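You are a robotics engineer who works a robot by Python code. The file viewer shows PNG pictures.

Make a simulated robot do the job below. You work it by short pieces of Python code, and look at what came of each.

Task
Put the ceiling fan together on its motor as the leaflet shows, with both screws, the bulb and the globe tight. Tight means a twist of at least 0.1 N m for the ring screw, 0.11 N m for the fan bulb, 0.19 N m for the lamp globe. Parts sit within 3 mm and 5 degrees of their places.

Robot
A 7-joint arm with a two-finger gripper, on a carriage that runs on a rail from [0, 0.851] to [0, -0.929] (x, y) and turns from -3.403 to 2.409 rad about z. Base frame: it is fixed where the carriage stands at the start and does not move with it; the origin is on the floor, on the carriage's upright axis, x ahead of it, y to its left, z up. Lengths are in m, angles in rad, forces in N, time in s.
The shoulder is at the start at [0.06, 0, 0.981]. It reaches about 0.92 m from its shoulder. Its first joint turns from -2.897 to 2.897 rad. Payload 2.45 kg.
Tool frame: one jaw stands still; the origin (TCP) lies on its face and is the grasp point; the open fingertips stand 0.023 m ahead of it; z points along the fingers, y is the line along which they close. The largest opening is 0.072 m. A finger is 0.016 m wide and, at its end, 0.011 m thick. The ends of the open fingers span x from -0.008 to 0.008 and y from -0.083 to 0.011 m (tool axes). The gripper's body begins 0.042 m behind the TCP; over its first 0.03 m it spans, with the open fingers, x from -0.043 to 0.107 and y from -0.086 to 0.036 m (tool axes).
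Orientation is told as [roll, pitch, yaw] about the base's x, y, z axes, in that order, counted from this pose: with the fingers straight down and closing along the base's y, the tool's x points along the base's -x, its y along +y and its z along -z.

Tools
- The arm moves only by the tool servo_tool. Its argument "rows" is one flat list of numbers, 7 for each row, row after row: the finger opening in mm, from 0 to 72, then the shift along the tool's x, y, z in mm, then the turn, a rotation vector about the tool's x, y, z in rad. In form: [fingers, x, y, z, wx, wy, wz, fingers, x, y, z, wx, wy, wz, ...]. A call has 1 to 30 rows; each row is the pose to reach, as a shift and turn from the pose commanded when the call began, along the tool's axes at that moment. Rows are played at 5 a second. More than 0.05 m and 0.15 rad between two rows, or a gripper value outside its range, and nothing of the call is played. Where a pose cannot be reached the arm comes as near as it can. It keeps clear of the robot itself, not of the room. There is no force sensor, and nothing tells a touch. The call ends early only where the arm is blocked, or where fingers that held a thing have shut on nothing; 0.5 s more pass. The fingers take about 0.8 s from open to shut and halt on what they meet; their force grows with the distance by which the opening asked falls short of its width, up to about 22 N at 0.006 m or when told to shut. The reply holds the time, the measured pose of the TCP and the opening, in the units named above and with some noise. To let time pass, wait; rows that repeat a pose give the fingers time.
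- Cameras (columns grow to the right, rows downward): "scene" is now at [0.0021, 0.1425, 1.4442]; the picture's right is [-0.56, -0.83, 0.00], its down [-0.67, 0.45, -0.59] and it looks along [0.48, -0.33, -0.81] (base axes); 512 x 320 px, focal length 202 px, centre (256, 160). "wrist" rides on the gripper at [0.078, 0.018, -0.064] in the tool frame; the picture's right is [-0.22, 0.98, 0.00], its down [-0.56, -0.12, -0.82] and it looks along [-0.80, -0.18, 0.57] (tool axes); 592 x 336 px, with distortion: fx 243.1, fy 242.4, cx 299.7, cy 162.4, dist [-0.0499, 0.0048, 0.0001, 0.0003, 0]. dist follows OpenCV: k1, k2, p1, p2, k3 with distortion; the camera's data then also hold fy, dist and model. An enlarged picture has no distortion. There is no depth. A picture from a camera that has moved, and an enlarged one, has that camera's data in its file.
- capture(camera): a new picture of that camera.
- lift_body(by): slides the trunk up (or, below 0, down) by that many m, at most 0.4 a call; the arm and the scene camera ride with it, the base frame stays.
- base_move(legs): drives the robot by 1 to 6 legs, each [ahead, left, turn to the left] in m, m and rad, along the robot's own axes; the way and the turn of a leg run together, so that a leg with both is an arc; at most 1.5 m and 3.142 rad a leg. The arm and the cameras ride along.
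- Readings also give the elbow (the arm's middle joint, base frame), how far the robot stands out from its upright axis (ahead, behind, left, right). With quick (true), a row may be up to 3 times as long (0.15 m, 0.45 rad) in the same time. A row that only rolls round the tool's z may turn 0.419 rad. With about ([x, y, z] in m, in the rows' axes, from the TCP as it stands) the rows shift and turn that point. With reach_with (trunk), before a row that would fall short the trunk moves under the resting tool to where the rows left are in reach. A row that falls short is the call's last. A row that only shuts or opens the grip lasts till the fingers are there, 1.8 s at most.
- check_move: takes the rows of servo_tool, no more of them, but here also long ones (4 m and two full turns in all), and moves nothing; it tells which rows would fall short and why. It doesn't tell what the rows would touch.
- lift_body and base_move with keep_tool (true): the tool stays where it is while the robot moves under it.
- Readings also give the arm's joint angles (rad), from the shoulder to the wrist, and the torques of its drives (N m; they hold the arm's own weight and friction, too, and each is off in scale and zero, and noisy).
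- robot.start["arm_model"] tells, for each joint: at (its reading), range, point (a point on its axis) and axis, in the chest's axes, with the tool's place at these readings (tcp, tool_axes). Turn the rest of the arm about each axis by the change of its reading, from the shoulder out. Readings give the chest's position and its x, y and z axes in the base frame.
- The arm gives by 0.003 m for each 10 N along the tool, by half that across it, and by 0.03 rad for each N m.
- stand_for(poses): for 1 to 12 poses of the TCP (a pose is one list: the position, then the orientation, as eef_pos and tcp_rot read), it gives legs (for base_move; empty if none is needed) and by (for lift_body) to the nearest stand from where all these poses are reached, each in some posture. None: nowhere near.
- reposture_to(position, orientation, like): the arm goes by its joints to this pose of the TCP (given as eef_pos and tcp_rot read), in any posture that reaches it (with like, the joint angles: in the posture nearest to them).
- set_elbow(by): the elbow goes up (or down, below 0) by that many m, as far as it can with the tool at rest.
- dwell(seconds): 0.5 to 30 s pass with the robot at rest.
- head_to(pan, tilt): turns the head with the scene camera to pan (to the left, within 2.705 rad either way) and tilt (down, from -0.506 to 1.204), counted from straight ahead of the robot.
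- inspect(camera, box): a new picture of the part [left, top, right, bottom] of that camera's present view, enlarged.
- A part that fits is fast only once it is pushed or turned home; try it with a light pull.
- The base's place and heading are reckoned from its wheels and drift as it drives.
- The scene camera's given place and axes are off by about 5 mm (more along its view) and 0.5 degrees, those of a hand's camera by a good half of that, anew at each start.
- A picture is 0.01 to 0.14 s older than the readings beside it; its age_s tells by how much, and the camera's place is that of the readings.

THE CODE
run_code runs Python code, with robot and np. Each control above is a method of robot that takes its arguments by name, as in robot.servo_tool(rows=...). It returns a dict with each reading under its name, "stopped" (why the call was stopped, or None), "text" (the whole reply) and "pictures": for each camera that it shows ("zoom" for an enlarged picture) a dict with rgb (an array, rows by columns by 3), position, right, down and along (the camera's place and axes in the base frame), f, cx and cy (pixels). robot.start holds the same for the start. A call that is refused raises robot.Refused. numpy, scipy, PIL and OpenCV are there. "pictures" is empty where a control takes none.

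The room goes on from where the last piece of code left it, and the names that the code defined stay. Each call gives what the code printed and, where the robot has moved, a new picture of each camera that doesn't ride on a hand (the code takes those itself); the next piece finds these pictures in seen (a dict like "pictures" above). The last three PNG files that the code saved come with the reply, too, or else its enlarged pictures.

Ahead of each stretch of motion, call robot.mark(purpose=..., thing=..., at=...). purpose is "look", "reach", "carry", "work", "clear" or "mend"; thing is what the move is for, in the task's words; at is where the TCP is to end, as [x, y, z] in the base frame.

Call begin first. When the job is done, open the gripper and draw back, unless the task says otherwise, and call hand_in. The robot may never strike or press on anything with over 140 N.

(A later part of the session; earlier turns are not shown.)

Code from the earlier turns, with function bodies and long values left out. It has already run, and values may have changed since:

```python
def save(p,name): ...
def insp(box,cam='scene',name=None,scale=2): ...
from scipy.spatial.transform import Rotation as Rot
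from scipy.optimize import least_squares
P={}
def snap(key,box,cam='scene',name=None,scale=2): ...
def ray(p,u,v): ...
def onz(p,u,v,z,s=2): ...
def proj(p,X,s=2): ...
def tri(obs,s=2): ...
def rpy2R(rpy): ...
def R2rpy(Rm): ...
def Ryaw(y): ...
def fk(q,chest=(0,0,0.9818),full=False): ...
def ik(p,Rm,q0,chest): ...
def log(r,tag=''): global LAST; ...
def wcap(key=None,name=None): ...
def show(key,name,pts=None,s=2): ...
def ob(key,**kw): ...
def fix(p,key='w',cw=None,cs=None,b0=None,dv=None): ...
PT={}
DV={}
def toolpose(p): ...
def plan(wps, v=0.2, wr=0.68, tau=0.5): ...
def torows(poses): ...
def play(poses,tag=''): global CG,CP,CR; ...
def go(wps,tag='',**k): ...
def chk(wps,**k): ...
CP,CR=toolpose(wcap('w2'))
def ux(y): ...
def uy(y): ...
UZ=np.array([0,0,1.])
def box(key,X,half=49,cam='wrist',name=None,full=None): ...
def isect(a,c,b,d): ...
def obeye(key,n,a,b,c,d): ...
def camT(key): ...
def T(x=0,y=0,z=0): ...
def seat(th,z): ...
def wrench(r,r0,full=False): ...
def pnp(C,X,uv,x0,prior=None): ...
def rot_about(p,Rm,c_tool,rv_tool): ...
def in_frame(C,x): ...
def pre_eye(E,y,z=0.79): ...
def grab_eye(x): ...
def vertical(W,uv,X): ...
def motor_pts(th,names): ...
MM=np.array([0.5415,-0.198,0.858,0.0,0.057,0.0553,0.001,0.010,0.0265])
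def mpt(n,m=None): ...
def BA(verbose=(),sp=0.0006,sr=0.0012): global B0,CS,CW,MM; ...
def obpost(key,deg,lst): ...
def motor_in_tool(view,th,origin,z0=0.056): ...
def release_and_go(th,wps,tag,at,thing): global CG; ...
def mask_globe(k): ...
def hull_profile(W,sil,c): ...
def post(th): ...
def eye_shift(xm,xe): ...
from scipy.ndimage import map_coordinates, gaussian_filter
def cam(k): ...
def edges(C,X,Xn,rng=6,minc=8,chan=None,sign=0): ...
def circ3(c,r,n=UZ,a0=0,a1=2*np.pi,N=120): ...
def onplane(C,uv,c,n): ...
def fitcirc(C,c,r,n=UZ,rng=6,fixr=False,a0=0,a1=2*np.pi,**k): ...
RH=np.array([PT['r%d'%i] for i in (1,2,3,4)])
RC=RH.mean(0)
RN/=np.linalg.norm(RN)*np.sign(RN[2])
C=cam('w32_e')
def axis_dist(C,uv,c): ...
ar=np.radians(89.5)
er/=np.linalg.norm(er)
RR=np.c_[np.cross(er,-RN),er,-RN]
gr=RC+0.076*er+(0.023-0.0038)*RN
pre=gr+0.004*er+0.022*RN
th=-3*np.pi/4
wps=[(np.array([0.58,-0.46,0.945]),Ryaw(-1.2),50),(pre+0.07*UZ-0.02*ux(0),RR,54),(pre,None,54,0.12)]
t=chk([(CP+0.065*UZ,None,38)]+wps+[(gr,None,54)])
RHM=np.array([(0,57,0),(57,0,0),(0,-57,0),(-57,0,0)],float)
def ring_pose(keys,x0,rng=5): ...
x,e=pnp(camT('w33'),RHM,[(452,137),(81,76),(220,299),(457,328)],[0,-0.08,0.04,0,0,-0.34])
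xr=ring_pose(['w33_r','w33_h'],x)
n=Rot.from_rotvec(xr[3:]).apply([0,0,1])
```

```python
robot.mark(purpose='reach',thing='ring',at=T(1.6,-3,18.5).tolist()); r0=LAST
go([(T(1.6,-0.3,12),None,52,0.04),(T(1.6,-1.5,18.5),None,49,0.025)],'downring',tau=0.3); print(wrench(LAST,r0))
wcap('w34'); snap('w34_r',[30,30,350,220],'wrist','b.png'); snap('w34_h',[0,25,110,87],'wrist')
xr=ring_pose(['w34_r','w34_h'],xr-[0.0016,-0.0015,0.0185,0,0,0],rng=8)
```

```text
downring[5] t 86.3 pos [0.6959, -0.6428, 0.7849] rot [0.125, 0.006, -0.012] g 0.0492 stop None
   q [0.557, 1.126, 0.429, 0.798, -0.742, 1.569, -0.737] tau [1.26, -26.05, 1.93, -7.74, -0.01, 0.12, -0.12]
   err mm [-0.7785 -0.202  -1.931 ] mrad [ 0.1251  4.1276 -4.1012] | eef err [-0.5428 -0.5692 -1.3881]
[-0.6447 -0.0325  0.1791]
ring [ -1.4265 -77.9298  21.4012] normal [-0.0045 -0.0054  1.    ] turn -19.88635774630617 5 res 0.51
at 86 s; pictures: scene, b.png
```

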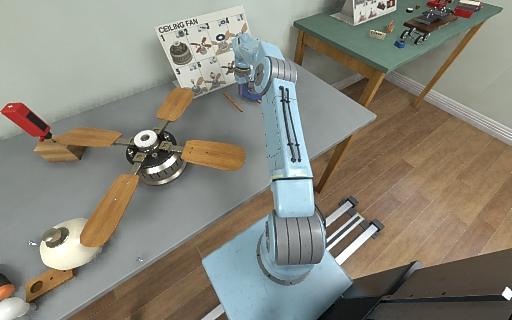

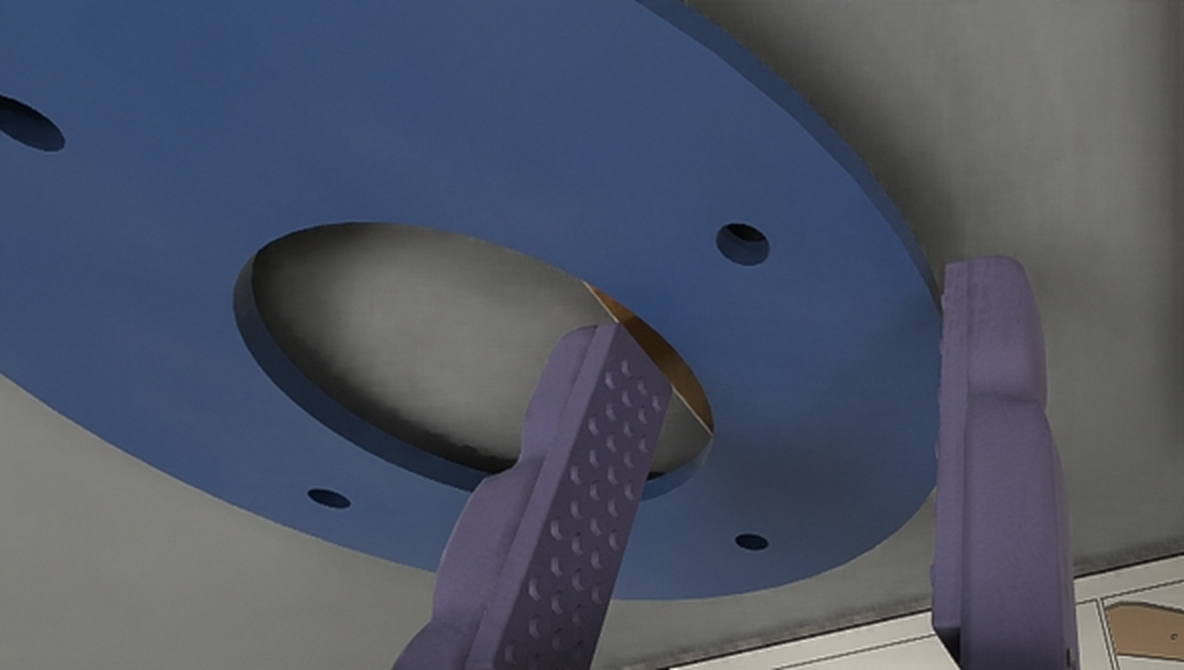

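```python
robot.mark(purpose='reach',thing='ring',at=T(-1.4,-1.4,2.7).tolist())
pg=T(-1.4,-1.4,2.7)
r=play([(pg,CR,46),(pg,CR,43),(pg,CR,0)],'gripring'); print(wrench(LAST,r0))
wcap('w35'); snap('w35_r',[30,30,350,220],'wrist','b.png'); snap('w35_h',[0,30,110,92],'wrist')
xr=ring_pose(['w35_r','w35_h'],xr-[-0.0014,-0.0019,0.0027,0,0,0],rng=8)
snap('w35_f',[150,85,330,180],'wrist','a.png')
```

```text
gripring[3] t 87.6 pos [0.6978, -0.643, 0.784] rot [0.123, 0.005, -0.012] g 0.0416 stop None
   q [0.552, 1.136, 0.426, 0.78, -0.744, 1.576, -0.742] tau [1.17, -25.13, 1.77, -6.83, 0.07, 0.0, -0.09]
   err mm [-0.1452 -0.1553 -1.1619] mrad [-0.8503  5.3153 -3.5197] | eef err [-0.0365  0.2967  0.5635]
[-0.0736  0.2393 -2.0836]
ring [  0.2489 -75.276   19.406 ] normal [-0.004  -0.0026  1.    ] turn -19.96271496203763 4 res 0.32
at 88 s; pictures: scene, b.png, a.png
```

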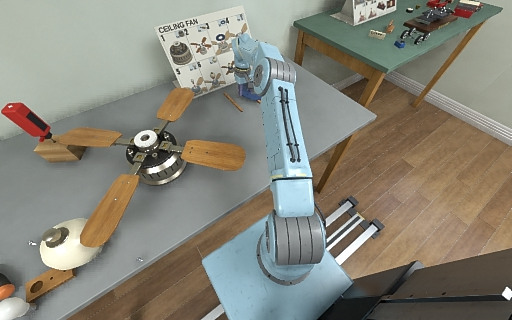

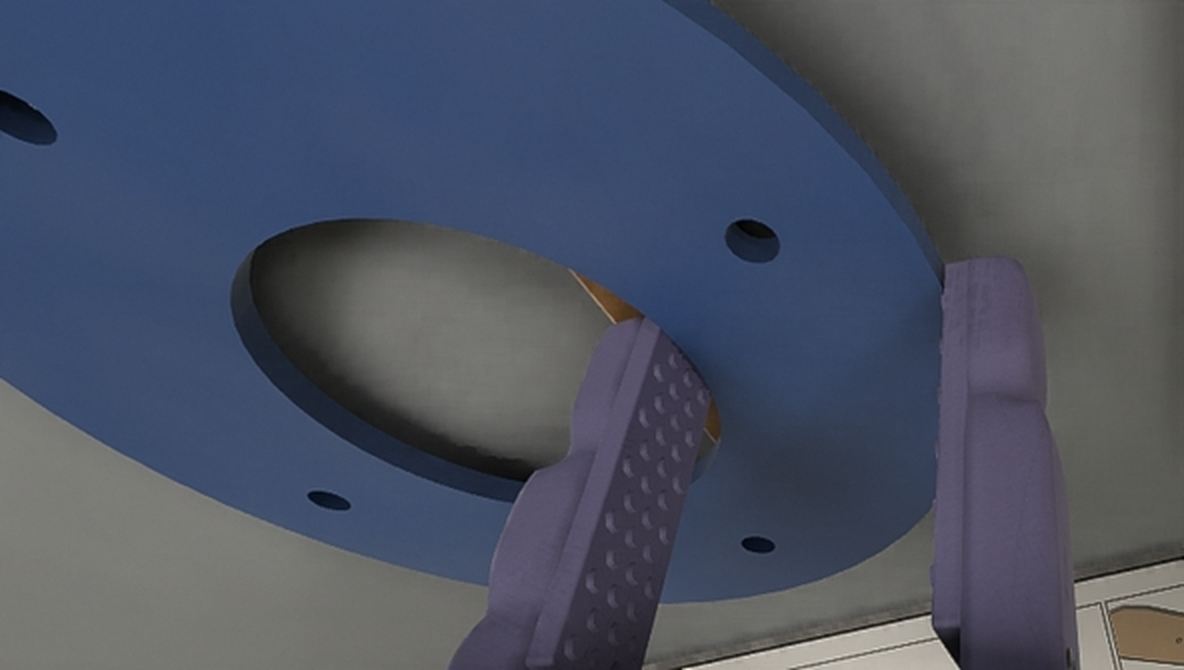

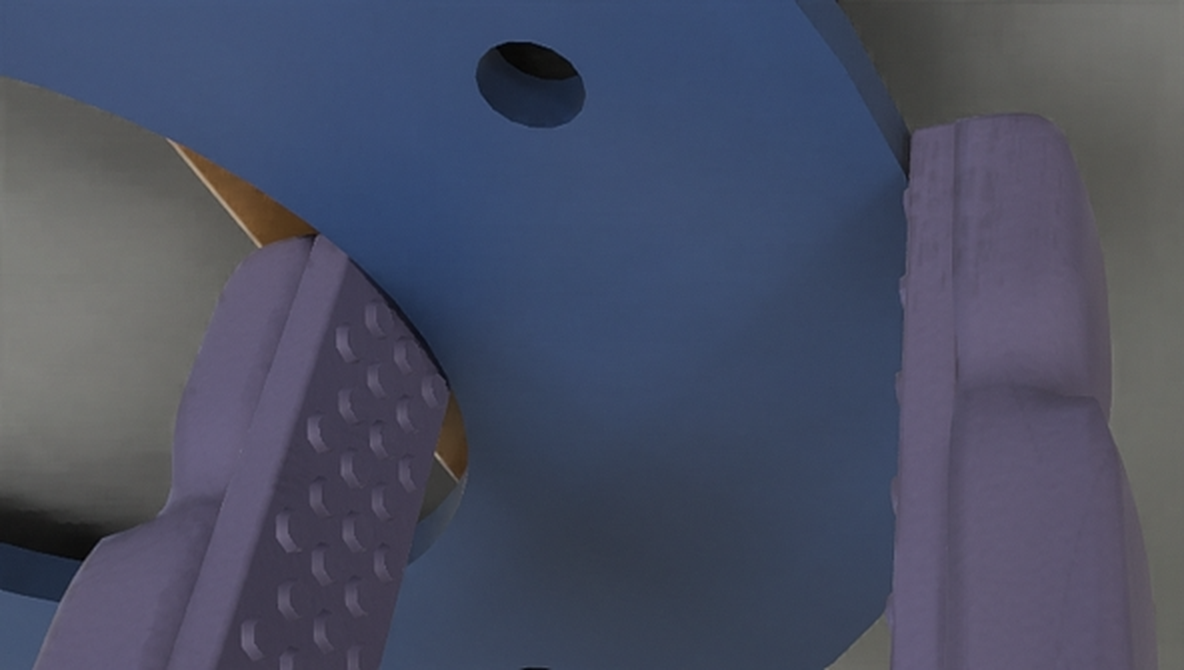

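```python
def ring_target(xr,ztop,tilt=0.0):
    Rr=Rot.from_rotvec(xr[3:]).as_matrix(); Rw=Rot.from_rotvec(tilt*ux(np.radians(-20))).as_matrix()@Ryaw(MM[3])
    Rt=Rw@Rr.T; return np.r_[MM[:2],ztop]-Rt@xr[:3],Rt
pt,Rt=ring_target(xr,0.890); print(pt,R2rpy(Rt))
robot.mark(purpose='carry',thing='ring',at=pt.tolist())
go([(CP+0.018*UZ,None,0)],'liftring',v=0.04,tau=0.3); print(wrench(LAST,r0))
wcap('w36'); snap('w36_r',[30,30,350,220],'wrist','a.png'); snap('w36_h',[0,30,110,92],'wrist')
x2=ring_pose(['w36_r','w36_h'],xr,rng=6)
if np.abs(x2-xr)[:3].max()<0.0015 and LAST['grip_width']>0.039:
    xr=x2; pt,Rt=ring_target(xr,0.930)
    wp=[(CP+0.10*UZ+0.12*(pt-CP)*[1,1,0],None,0),(np.r_[(CP+0.5*(pt-CP))[:2],0.965],Ryaw(-0.18),0),(pt+0.015*UZ,Rt,0),(pt,None,0,0.04)]
    if 'every row' in chk(wp,v=0.17):
        go(wp,'carryring',v=0.17,tau=0.7); r0=LAST
        wcap('w37','b.png'); snap('w37_r',[30,30,350,220],'wrist','c.png'); snap('w37_h',[0,30,110,92],'wrist')
        xr=ring_pose(['w37_r','w37_h'],xr,rng=6)
```

```text
[ 0.5661 -0.1275  0.9096] [ 0.0026  0.004  -0.349 ]
liftring[4] t 88.9 pos [0.6974, -0.6429, 0.7996] rot [0.129, 0.004, -0.013] g 0.0416 stop None
   q [0.545, 1.124, 0.419, 0.747, -0.75, 1.634, -0.773] tau [1.53, -27.77, 2.06, -8.65, -0.04, 0.06, -0.12]
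   err mm [ 0.2602 -0.7425  0.0803] mrad [ 5.4342  5.2333 -3.5808] | eef err [-0.4365  0.3967 -1.8365]
[-0.3612 -0.5733  2.6758]
ring [  0.2436 -75.2965  19.4194] normal [-0.0044 -0.0027  1.    ] turn -19.96028499772431 4 res 0.33
22 rows; every row is in reach
carryring[23] t 93.8 pos [0.5662, -0.1273, 0.9481] rot [0.001, 0.007, -0.347] g 0.0416 stop None
   q [-0.182, 0.602, 0.485, 1.358, -0.705, 1.485, 0.583] tau [0.97, -19.9, 1.89, -8.15, -0.17, 0.25, -0.1]
   err mm [ 0.7712 -0.5968 -1.5025] mrad [-0.273   1.5807  1.7023] | eef err [ 0.0786  0.1513 -1.5187]
ring [  0.235  -75.3367  19.4342] normal [-0.0045 -0.0022  1.    ] turn -19.985790836000458 4 res 0.34
at 94 s; pictures: scene, a.png, b.png, c.png
```

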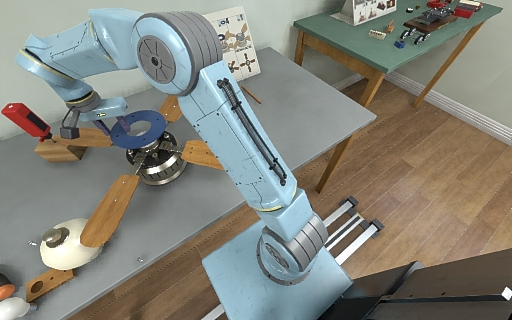

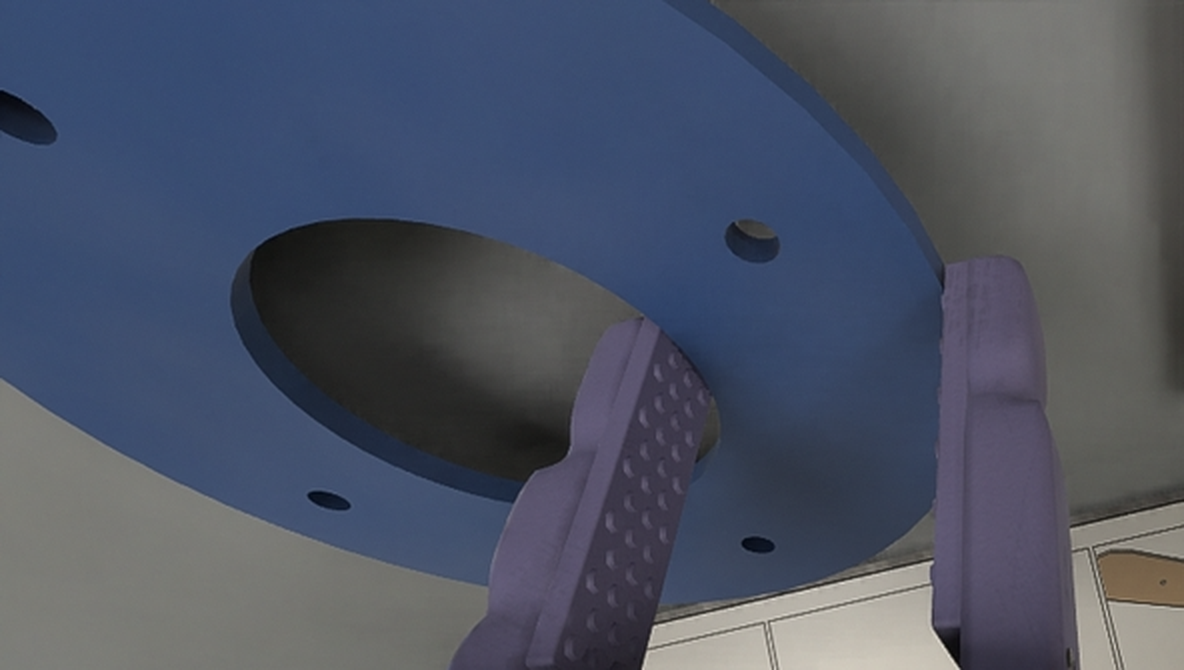

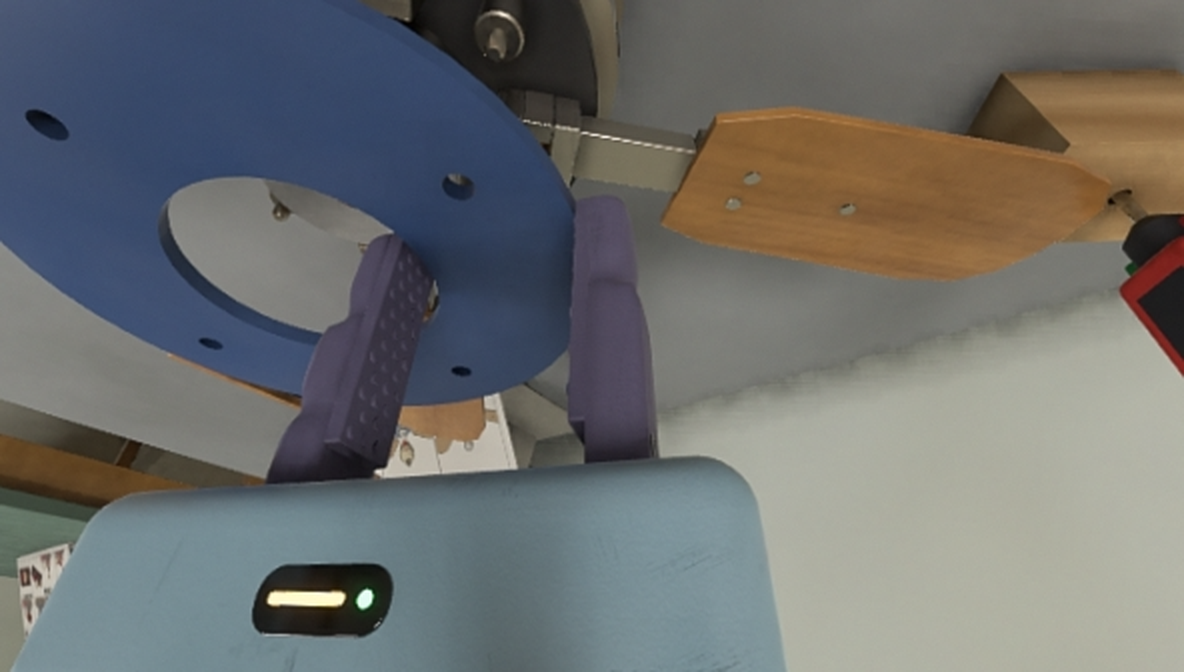

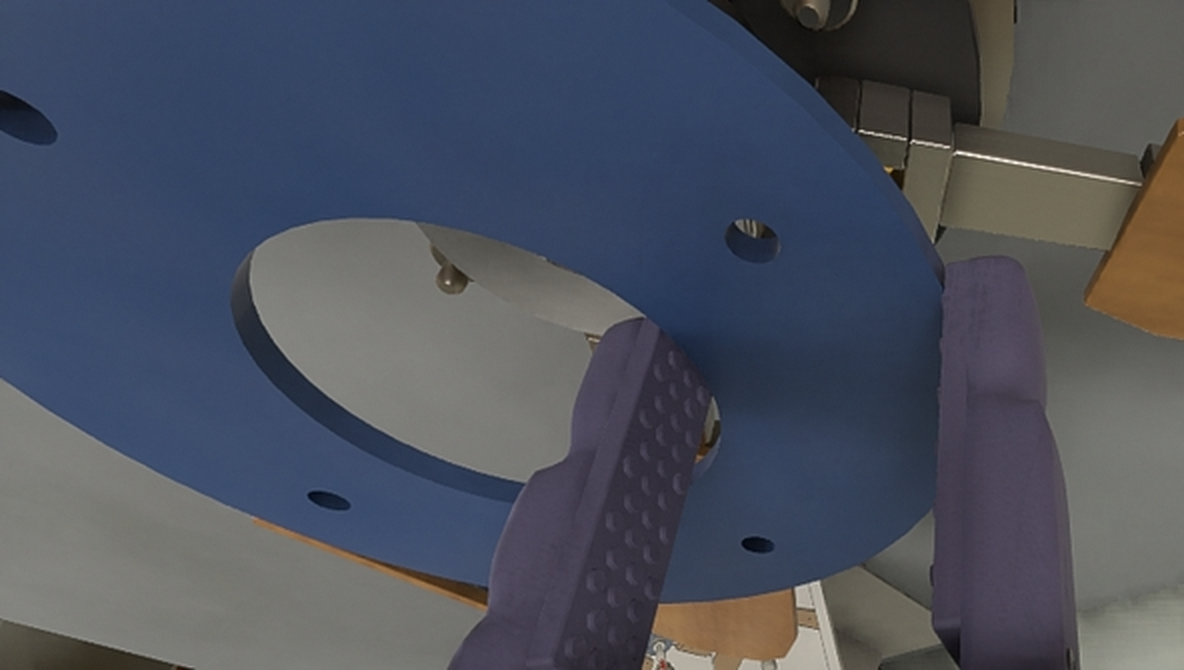

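```python
snap('w37_p1',[200,0,299,56],'wrist','a.png'); snap('w37_p2',[100,78,199,134],'wrist','b.png'); snap('w37_d',[470,30,592,190],'wrist','c.png')
```

```text
at 94 s; pictures: a.png, b.png, c.png
```

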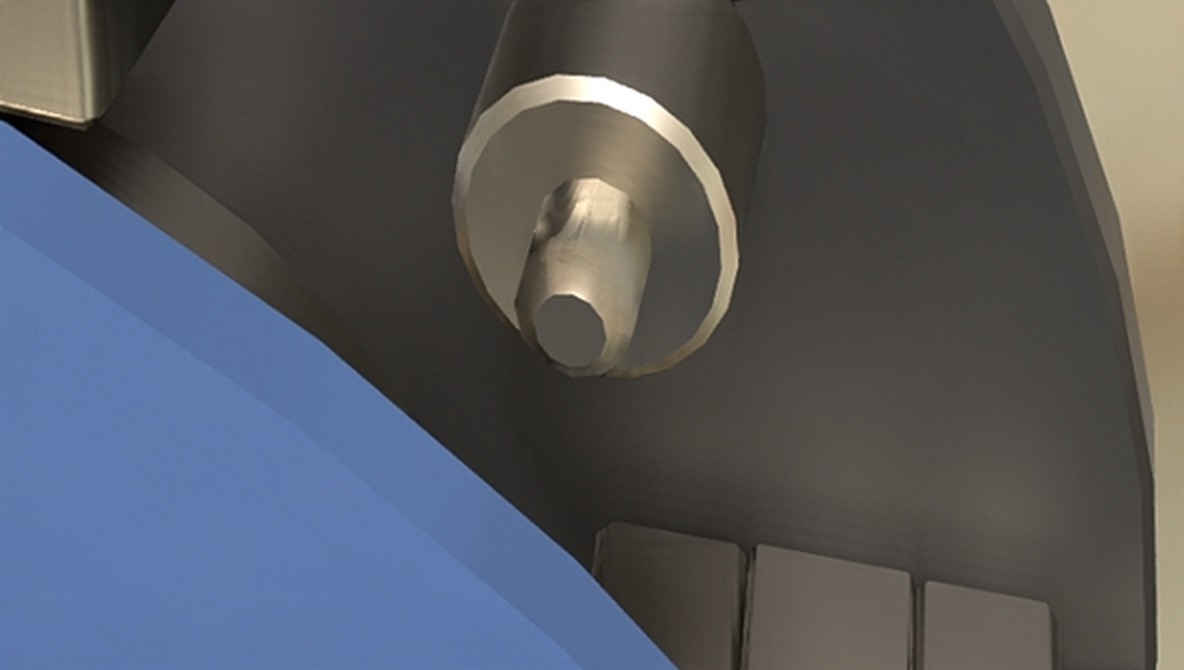

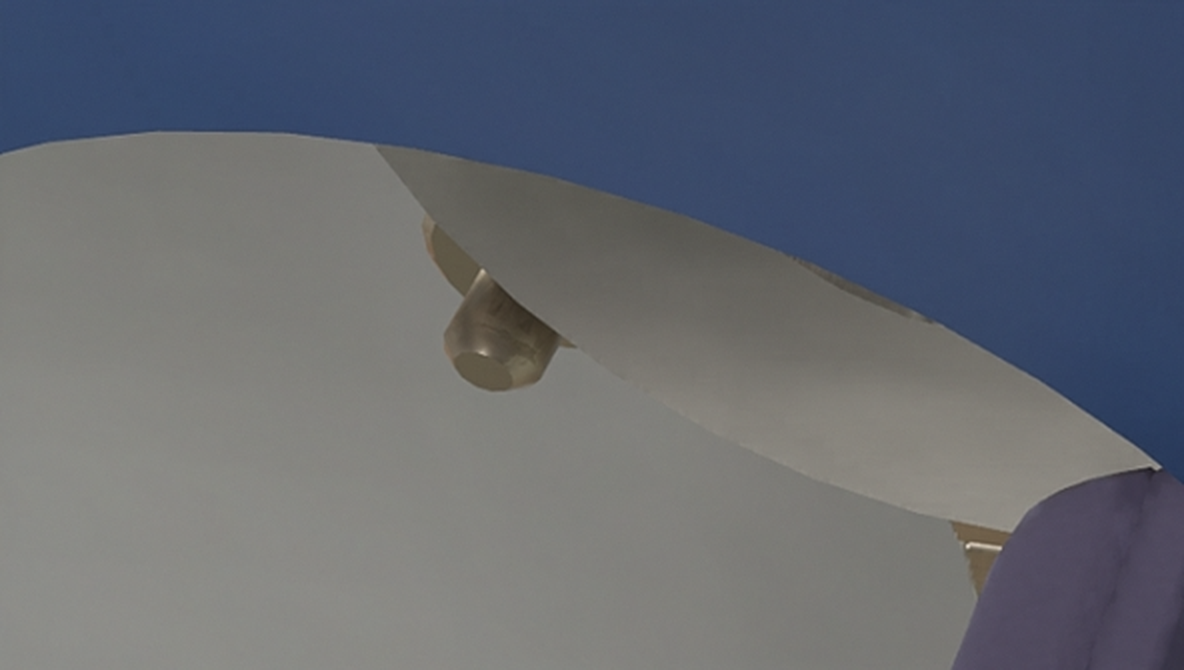

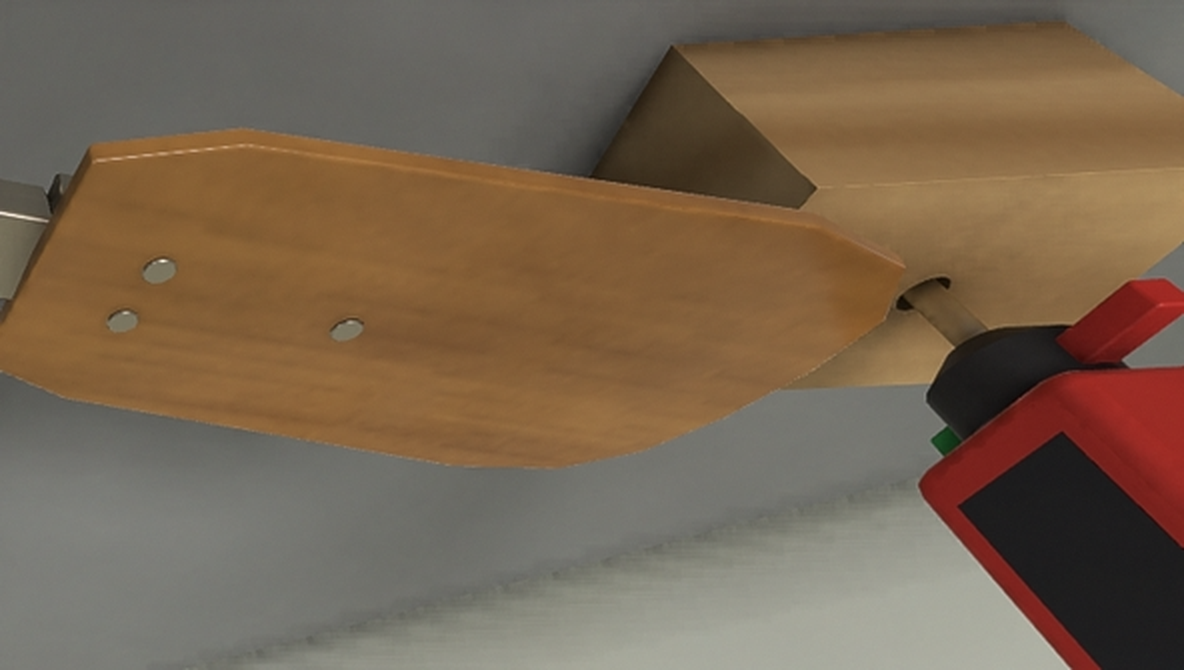

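```python
ob('w37_p1',pinL=(570,331)); ob('w37_p2',pinR=(484,371)); ob('w37_d',k2=(673,45),k1=(817,189),k4=(1062,22),dh=(923,293))
ob('w33_r',r1=(634,189),r3=(235,461),r4=(643,509))
BA(['dh','cross']); print(1000*DV['w37'])
xr=ring_pose(['w37_r','w37_h'],xr,rng=4)
xm=motor_in_tool('w37',0,mpt('sock'))
Rm_=Rot.from_rotvec(xm[3:]); rel=Rm_.inv()*Rot.from_rotvec(xr[3:]); d=Ryaw(MM[3])@Rm_.inv().apply(xr[:3]-xm[:3])
print('ring centre - socket (world mm)',1000*d,'rel rot',1000*rel.as_rotvec())
tp=mpt('sock')-Ryaw(MM[3])@Rm_.inv().apply(xm[:3]); print('true-cmd',1000*(tp-CP))
```

```text
w27_e {'pinL': [-3.3, -1.1]}
finger mm [-1.0158  0.3415]
CW [ 4.3472 -1.4791 -0.7762  3.2287  0.3763  0.0586] [0.2282 0.319  0.3659 0.9917 0.9271 0.761 ] 
MM [ 540.0634 -198.021   858.4999   -0.4554   56.9271   55.1603    0.6464   10.5859   26.5957] [0.2328 0.2321 0.4705 1.013  0.0959 0.1031 0.1669 0.1529 0.3135]
cross [0.7907 0.0747 0.9656] [0.0008 0.0006 0.0007]
dh [0.7924 0.074  0.8087] [0.001  0.0007 0.0009]
[-0.3097  0.4724  0.0511  0.5272 -0.0427  0.0468]
ring [  0.2557 -75.2499  19.4352] normal [-0.0043 -0.0019  1.    ] turn -19.984290920259156 4 res 0.36
by reading [   1.0525  -75.0444   62.8876    2.8509   -5.3899 -346.7833] 
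by picture [   0.6421  -75.3956   62.7993    2.9615   -5.4086 -347.1864] res 0.268770333551623
ring centre - socket (world mm) [ 0.6206 -0.1609 43.3613] rel rot [-0.5321  1.3981 -1.6062]
true-cmd [ 0.5328 -0.1441 -1.58  ]
at 94 s; pictures: none, as the robot has not moved
```

```python
p1=CP+np.array([-0.0003,0.0001,0]); robot.mark(purpose='carry',thing='ring',at=(p1-0.0395*UZ).tolist())
go([(p1-0.030*UZ,None,0,0.05),(p1-0.0393*UZ,None,0,0.018)],'lowring',tau=0.4); print(wrench(LAST,r0))
wcap('w38'); snap('w38_r',[30,30,350,220],'wrist'); snap('w38_h',[0,30,110,92],'wrist'); snap('w38_c',[70,80,240,180],'wrist','a.png'); snap('s38_m',[100,105,190,175],'scene','b.png')
xr=ring_pose(['w38_r','w38_h'],xr,rng=4)
C=in_frame(camT('w38_c'),xr)
for z in (0.003,0.004,0.005,0.006):
    c,r_,n,md,_=fitcirc(C,[0,0,z],0.014,rng=8); print(z,1000*c,1000*r_,n,md)
```

```text
lowring[8] t 95.6 pos [0.5658, -0.1279, 0.9094] rot [0.001, 0.007, -0.347] g 0.0416 stop None
   q [-0.18, 0.63, 0.478, 1.431, -0.679, 1.367, 0.646] tau [1.2, -20.05, 2.07, -8.36, -0.04, 0.14, -0.13]
   err mm [ 0.6438 -0.6878  0.4261] mrad [-1.4288  3.3844  1.4692] | eef err [-0.0214 -0.5487 -0.9187]
[0.3315 0.6776 0.2027]
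ring [  0.2417 -75.2215  19.4299] normal [-0.0038 -0.0023  1.    ] turn -19.96153149244011 4 res 0.31
0.003 [ 0.7837 -0.5789  3.    ] 13.49158336059565 3 1.734723475976807e-15
0.004 [2.148  3.0714 4.    ] 12.512293336182022 38 0.11254094172176085
0.005 [0.4115 2.0014 5.    ] 13.867563027261573 92 0.041021053112183514
0.006 [-0.04    0.6942  6.    ] 14.024649013605925 92 0.03668927641485055
at 96 s; pictures: scene, a.png, b.png
```

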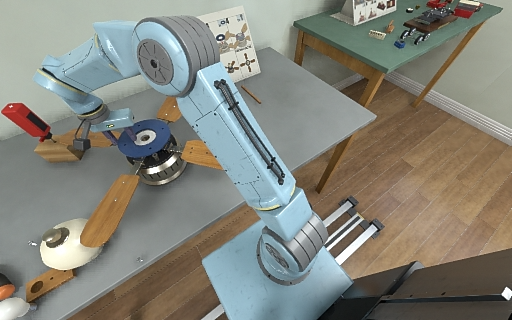

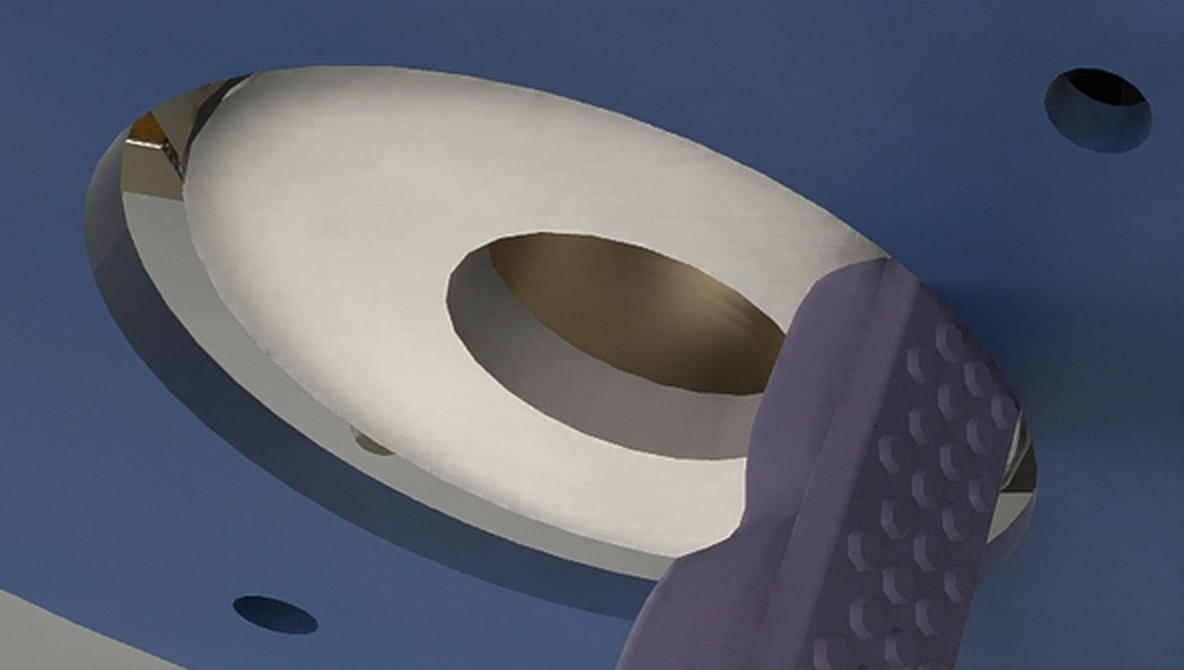

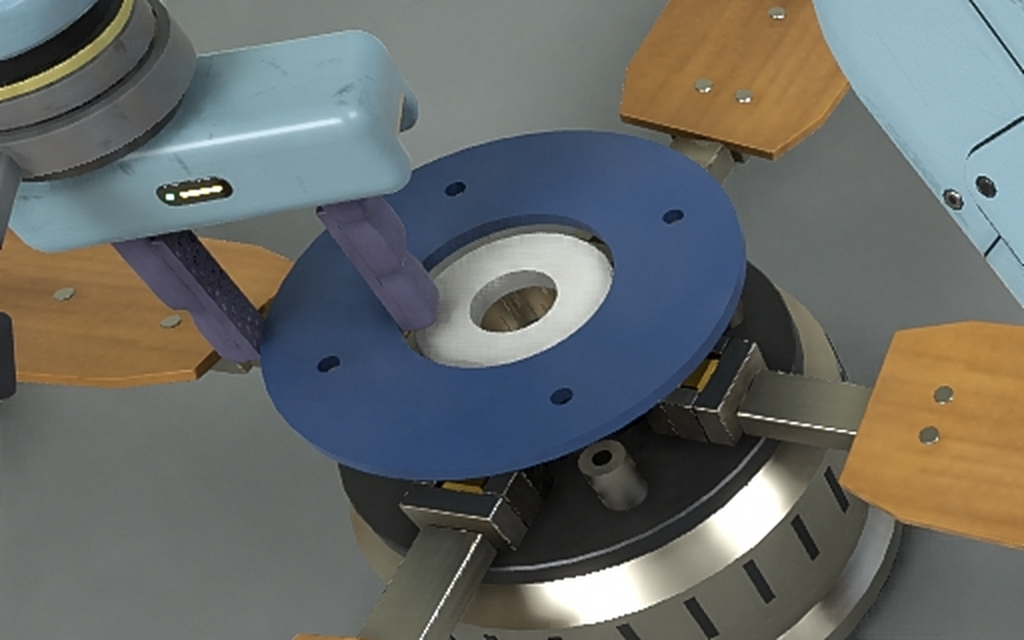

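```python
def ring_vs_col(sk,wk,h0):
    S=fix(P[sk],'s'); cs,_,_,_,_=fitcirc(S,mpt('sock'),0.014,rng=4,fixr=True); C=in_frame(camT(wk),xr); c0=fitcirc(C,[0,0,h0],0.014,rng=8)[0]; uv=proj(C,c0)[0]
    for h in (h0-0.001,h0-0.0005,h0,h0+0.0005,h0+0.001):
        hs=np.array([fitcirc(S,cs+0.057*ux(a)+h*UZ,0.0034,rng=3,fixr=True)[0] for a in np.arange(4)*np.pi/2]); c=hs.mean(0)
        yaw=np.mean([((hs[i]-c)@uy(i*np.pi/2))/0.057 for i in range(4)]); w_=onz(C,*uv,h)
        print(round(h*1000,1),'scene ring-col',1000*(c-cs)[:2],'yaw',round(yaw*1000,1),'wrist',1000*np.array([w_[0],-w_[1]]))
ring_vs_col('s38_m','w38_c',0.006)
S=fix(P['s33_m'],'s'); a=onz(S,253,288,mpt('pinL')[2]); b=onz(S,612,131,mpt('pinL')[2]); print('pins yaw',-(a-b)[0]/0.114*1000)
```

```text
5.0 scene ring-col [ 1.3692 -0.2218] yaw 1.5 wrist [ 0.4097 -2.0025]
5.5 scene ring-col [ 0.7751 -0.2619] yaw 1.5 wrist [ 0.1848 -1.3484]
6.0 scene ring-col [ 0.1824 -0.3035] yaw 1.5 wrist [-0.04   -0.6942]
6.5 scene ring-col [-0.4089 -0.3466] yaw 1.5 wrist [-0.2648 -0.0401]
7.0 scene ring-col [-1.001  -0.3881] yaw 1.5 wrist [-0.4896  0.614 ]
pins yaw 1.5341300175629091
at 96 s; pictures: none, as the robot has not moved
```

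```python
p1=CP+np.array([0.0002,0.0003,-0.0029])
play([((CP+p1)/2,CR,0),(p1,CR,0)],'lowring2'); print(wrench(LAST,r0))
wcap('w39'); snap('w39_c',[70,80,240,180],'wrist','a.png'); snap('s39_m',[100,105,190,175],'scene','b.png')
ring_vs_col('s39_m','w39_c',0.004)
```

```text
lowring2[2] t 96.8 pos [0.5649, -0.1286, 0.9076] rot [0.0, 0.005, -0.345] g 0.0416 stop None
   q [-0.182, 0.632, 0.475, 1.435, -0.682, 1.36, 0.649] tau [0.99, -18.19, 0.95, -6.63, -0.1, 0.42, -0.09]
   err mm [-0.4234 -1.7905  1.0316] mrad [-4.4049  2.2398  2.8116] | eef err [-1.1214 -1.5487  0.1813]
[-0.9205 -0.83   -3.8475]
3.0 scene ring-col [ 1.2202 -0.5613] yaw 5.3 wrist [ 0.4373 -2.2533]
3.5 scene ring-col [ 0.6347 -0.6003] yaw 5.4 wrist [ 0.2074 -1.5855]
4.0 scene ring-col [ 0.0457 -0.6396] yaw 5.4 wrist [-0.0225 -0.9178]
4.5 scene ring-col [-0.5446 -0.6794] yaw 5.3 wrist [-0.2523 -0.25  ]
5.0 scene ring-col [-1.1474 -0.7271] yaw 5.5 wrist [-0.4822  0.4178]
at 97 s; pictures: scene, a.png, b.png
```

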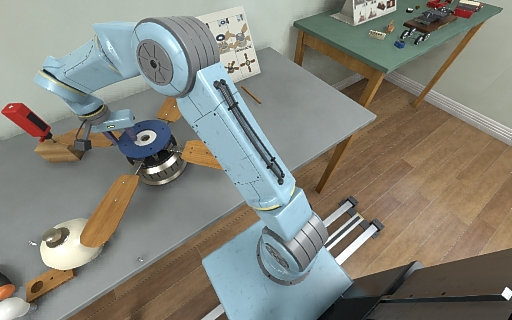

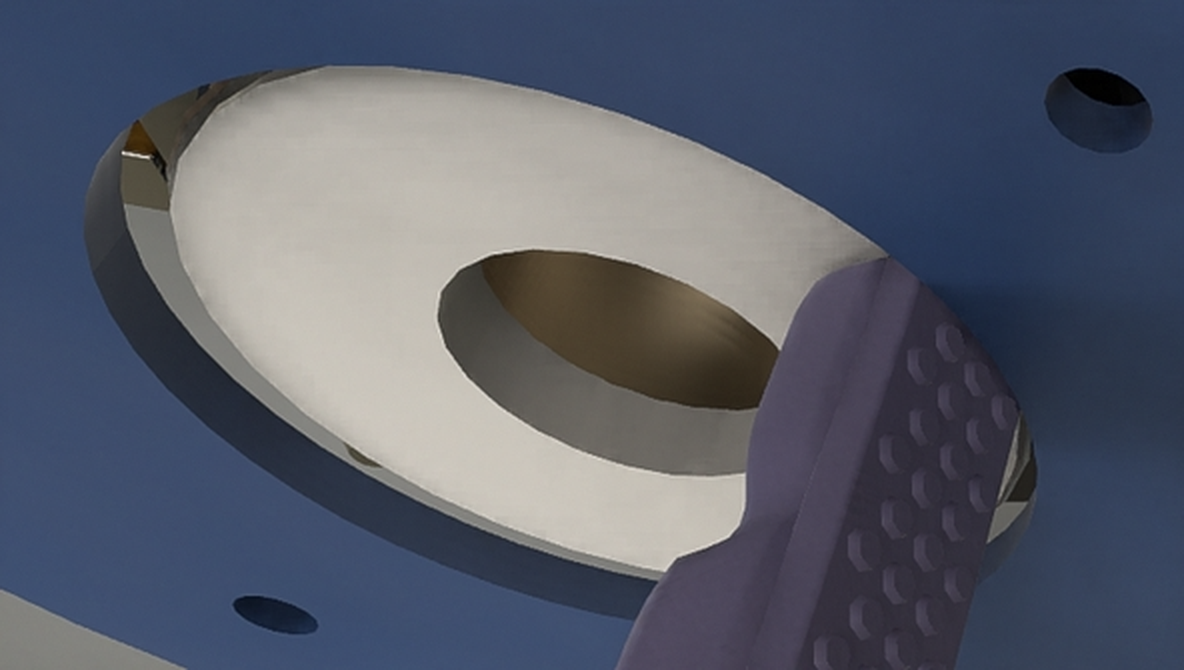

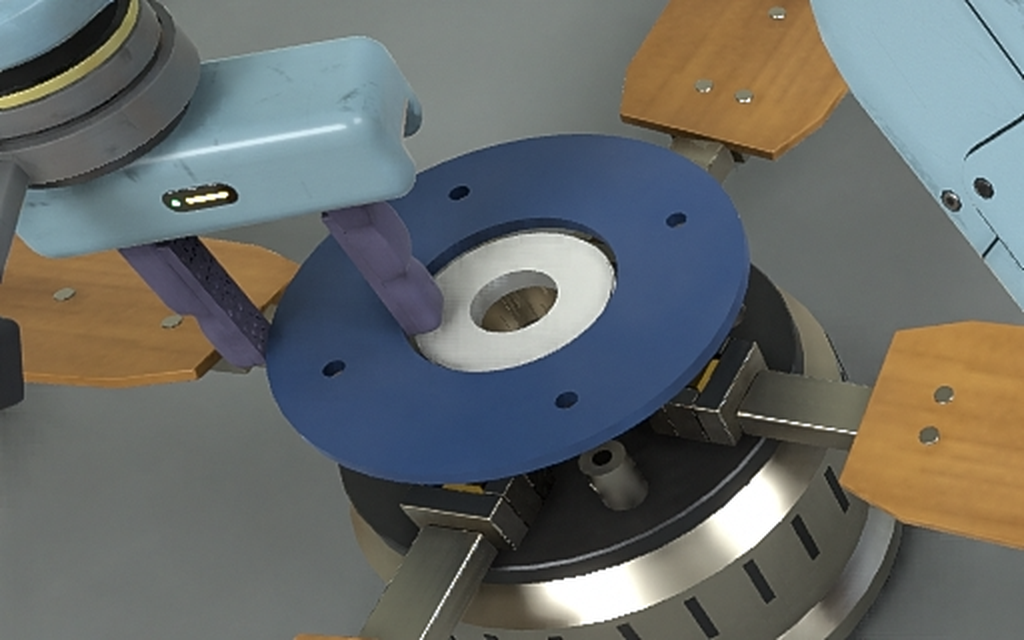

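```python
p1=CP+np.array([0.0001,0.0003,0.0008]); robot.mark(purpose='clear',thing='ring',at=p1.tolist())
play([(p1,CR,0),(p1,CR,37),(p1,CR,48)],'relring')
wcap('w40','a.png'); snap('s40_m',[110,120,200,185],'scene','b.png')
```

```text
relring[3] t 97.7 pos [0.5661, -0.1275, 0.9081] rot [0.003, 0.004, -0.35] g 0.0468 stop None
   q [-0.182, 0.63, 0.476, 1.436, -0.677, 1.354, 0.653] tau [1.21, -17.8, 1.13, -6.78, -0.16, 0.19, -0.13]
   err mm [-1.2854 -1.1501  0.0777] mrad [ 0.7445 -0.2632 -0.0731] | eef err [-0.0214 -0.7487 -0.1187]
at 98 s; pictures: scene, a.png, b.png
```

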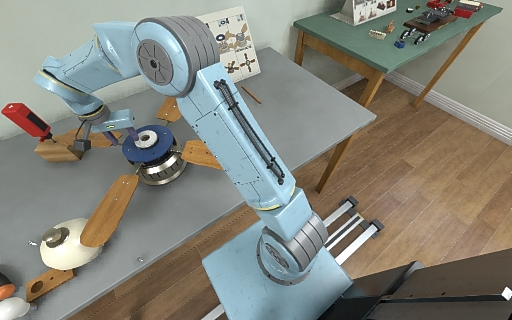

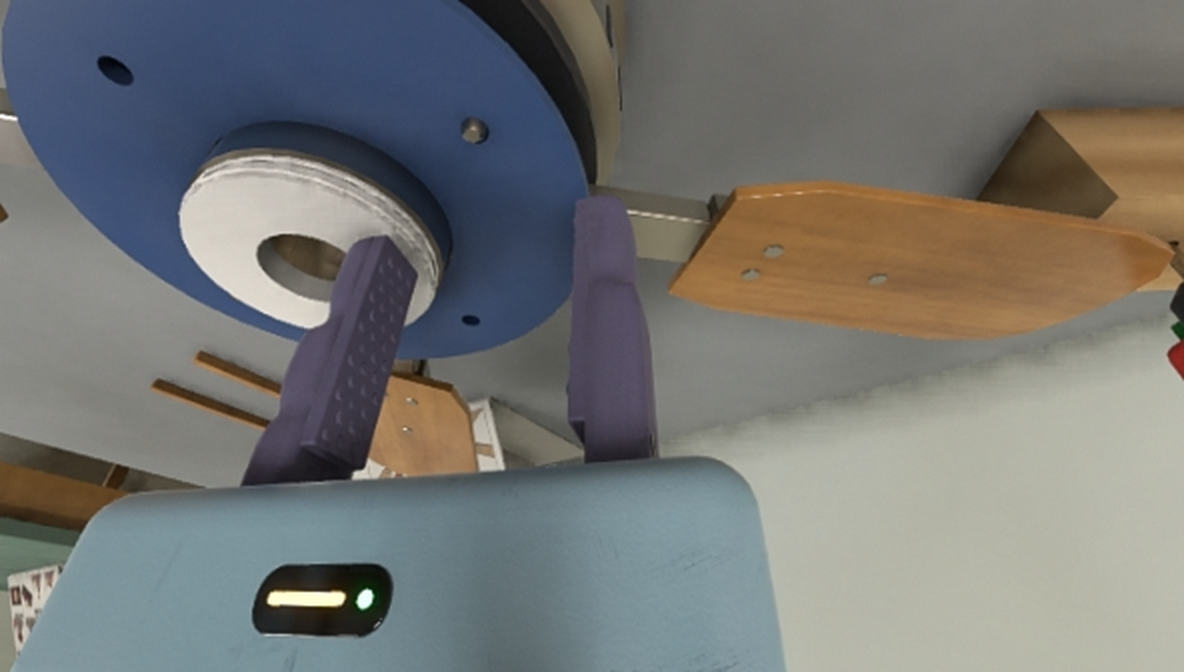

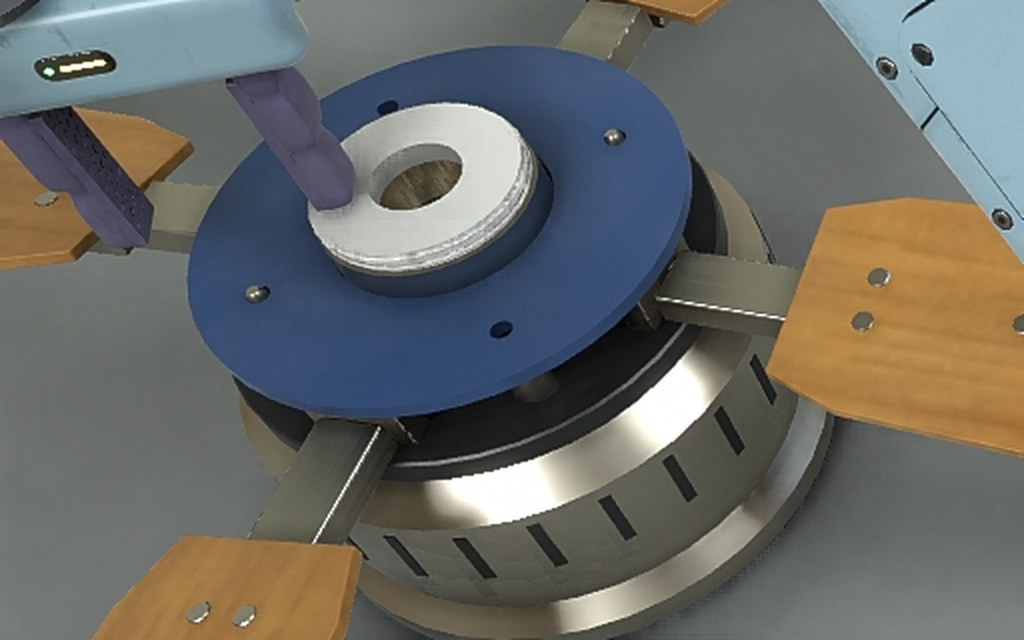

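```python
snap('w40_p',[190,38,289,94],'wrist','a.png'); snap('w40_h',[5,5,115,67],'wrist'); snap('w40_f',[185,130,284,186],'wrist','b.png'); snap('w40_c',[70,60,240,170],'wrist')
def ring_height(sk):
    S=fix(P[sk],'s'); cs=fitcirc(S,mpt('sock'),0.014,rng=4,fixr=True)[0]; out=[]
    for a in (0,np.pi):
        X=cs+0.057*ux(a); X[2]=0.866; c=fitcirc(S,X,0.0034,rng=3,fixr=True)[0]; out.append(vertical(S,proj(S,c)[0],X))
    return cs,out
print(ring_height('s40_m'))
W=cam('w40_c'); cs=fitcirc(W,mpt('sock'),0.014,rng=8); print(cs[:4])
for k,a in (('w40_h',np.pi),('w40_f',0)):
    W=cam(k); X=cs[0]+0.057*ux(a); X[2]=0.866; c=fitcirc(W,X,0.0034,rng=10,fixr=True,minc=4); print(c[2:4],vertical(W,proj(W,c[0])[0],X),X)
W=cam('w27_s'); print('screw',PT['sc1'],PT['sc2'],[axis_dist(W,uv,PT['sc2']) for uv in [(550,365),(635,358),(552,278),(594,272),(563,340),(608,335)]])
c=PT['sc2']; dirc=(W['position']-c)*[1,1,0]; dirc/=np.linalg.norm(dirc)
print([vertical(W,uv,c+r_*dirc)[2] for uv,r_ in [((590,340),0.0058),((592,361),0.0058),((572,263),0.003)]])
```

```text
(array([ 0.5396, -0.198 ,  0.8851]), [array([ 0.5966, -0.1986,  0.867 ]), array([ 0.4826, -0.1984,  0.8671])])
(array([ 0.5387, -0.1979,  0.8851]), np.float64(0.01396428620416416), 79, 0.03361201825990458)
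(96, 0.08597451823348753) [ 0.4825 -0.198   0.8669] [ 0.4817 -0.1979  0.866 ]
(120, 0.09180099290426225) [ 0.5955 -0.1981  0.8669] [ 0.5957 -0.1979  0.866 ]
screw [0.4818 0.1954 0.7588] [ 0.2652 -0.0381  0.7595] [(np.float64(5.19), np.float64(0.7543)), (np.float64(5.66), np.float64(0.7558)), (np.float64(2.68), np.float64(0.7401)), (np.float64(2.87), np.float64(0.7406)), (np.float64(2.9), np.float64(0.7506)), (np.float64(2.92), np.float64(0.7513))]
[np.float64(0.7554883145702219), np.float64(0.7588380570469909), np.float64(0.7405148616170462)]
at 98 s; pictures: a.png, b.png
```

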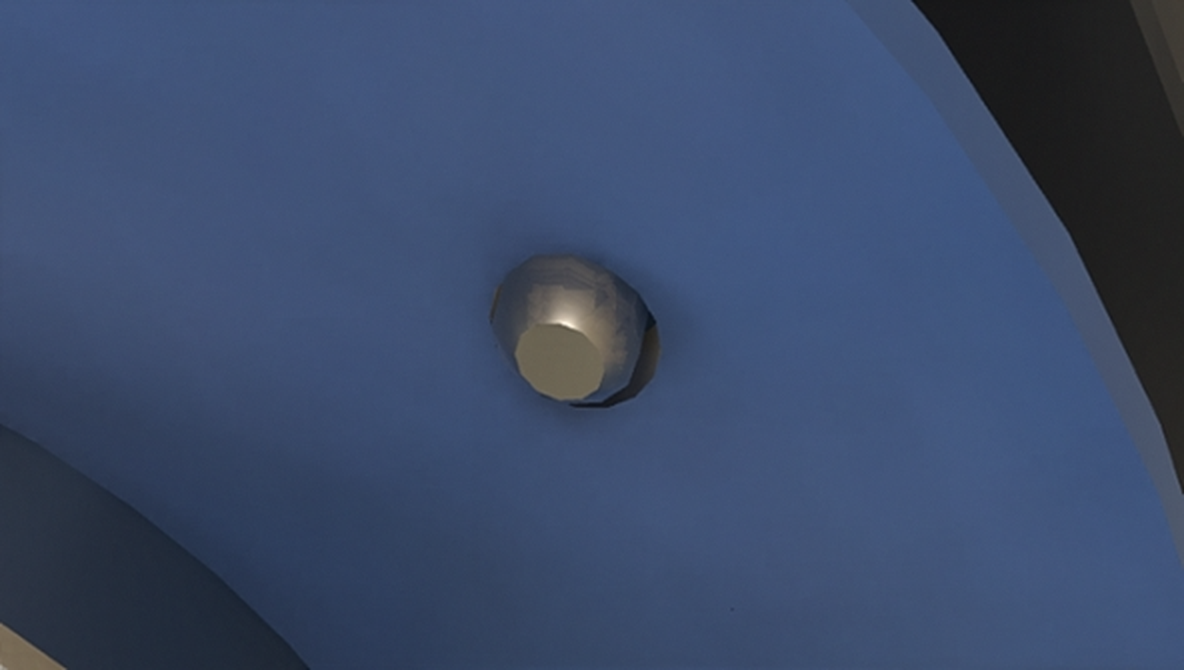

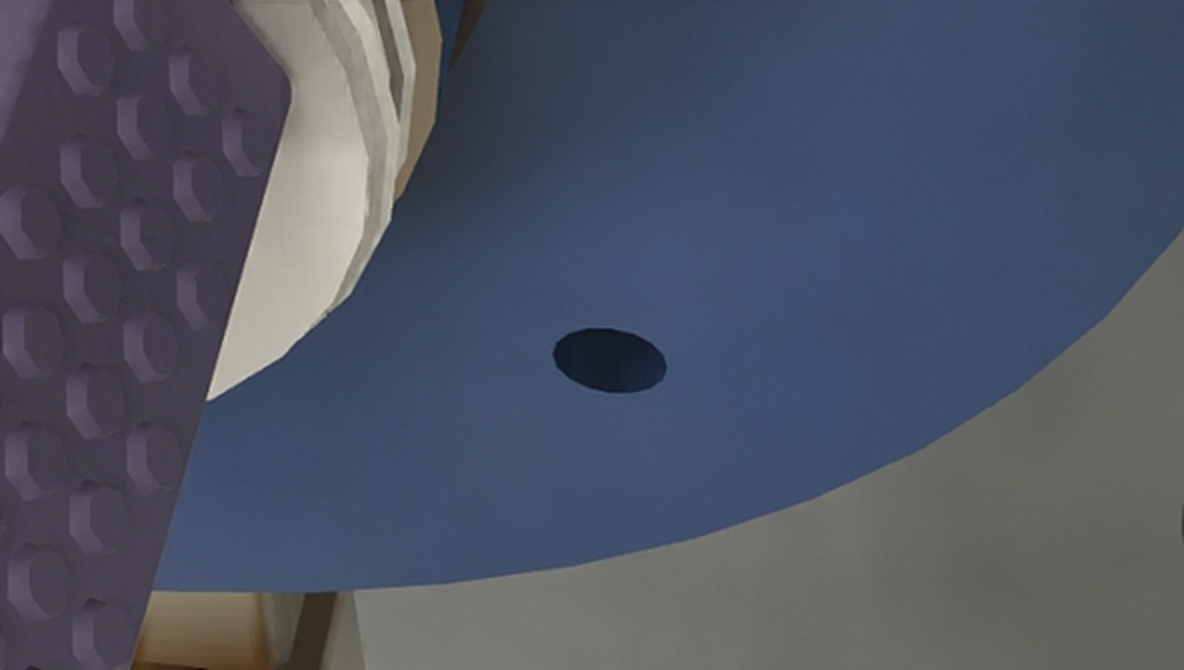

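```python
ys=np.radians(115); S1=PT['sc1'].copy(); S1[2]=0.760
pre=S1+0.0105*uy(ys)+0.036*UZ
robot.mark(purpose='reach',thing='ring screw',at=(S1+0.0055*uy(ys)+0.018*UZ).tolist())
wp=[(CP+0.03*UZ,None,46,0.12),(np.array([0.485,0.165,0.925]),Ryaw(ys-0.15),26),(pre+0.03*UZ,Ryaw(ys),26,0.16),(pre,None,26,0.05)]
t=chk(wp+[(S1+0.0055*uy(ys)+0.018*UZ,None,26)])
if 'every row' in t:
    go(wp,'presc1',v=0.2,tau=0.5); r0=LAST
    wcap('w41','a.png'); box('w41_s',S1-0.006*UZ,49.5,name='b.png'); snap('s41_s',[0,205,85,275],'scene','c.png')
```

```text
27 rows; every row is in reach
presc1[27] t 103.6 pos [0.4716, 0.1912, 0.7956] rot [-0.002, 0.001, 2.006] g 0.0271 stop None
   q [-0.744, 1.182, 0.719, 0.737, -1.168, 1.651, -1.304] tau [0.93, -25.72, 2.95, -6.96, -0.09, -0.03, -0.13]
   err mm [-1.1036  0.7477  0.6096] mrad [ 0.8568 -3.4281 -2.943 ] | eef err [-0.7067  0.1986 -0.4   ]
at 104 s; pictures: scene, a.png, b.png, c.png
```

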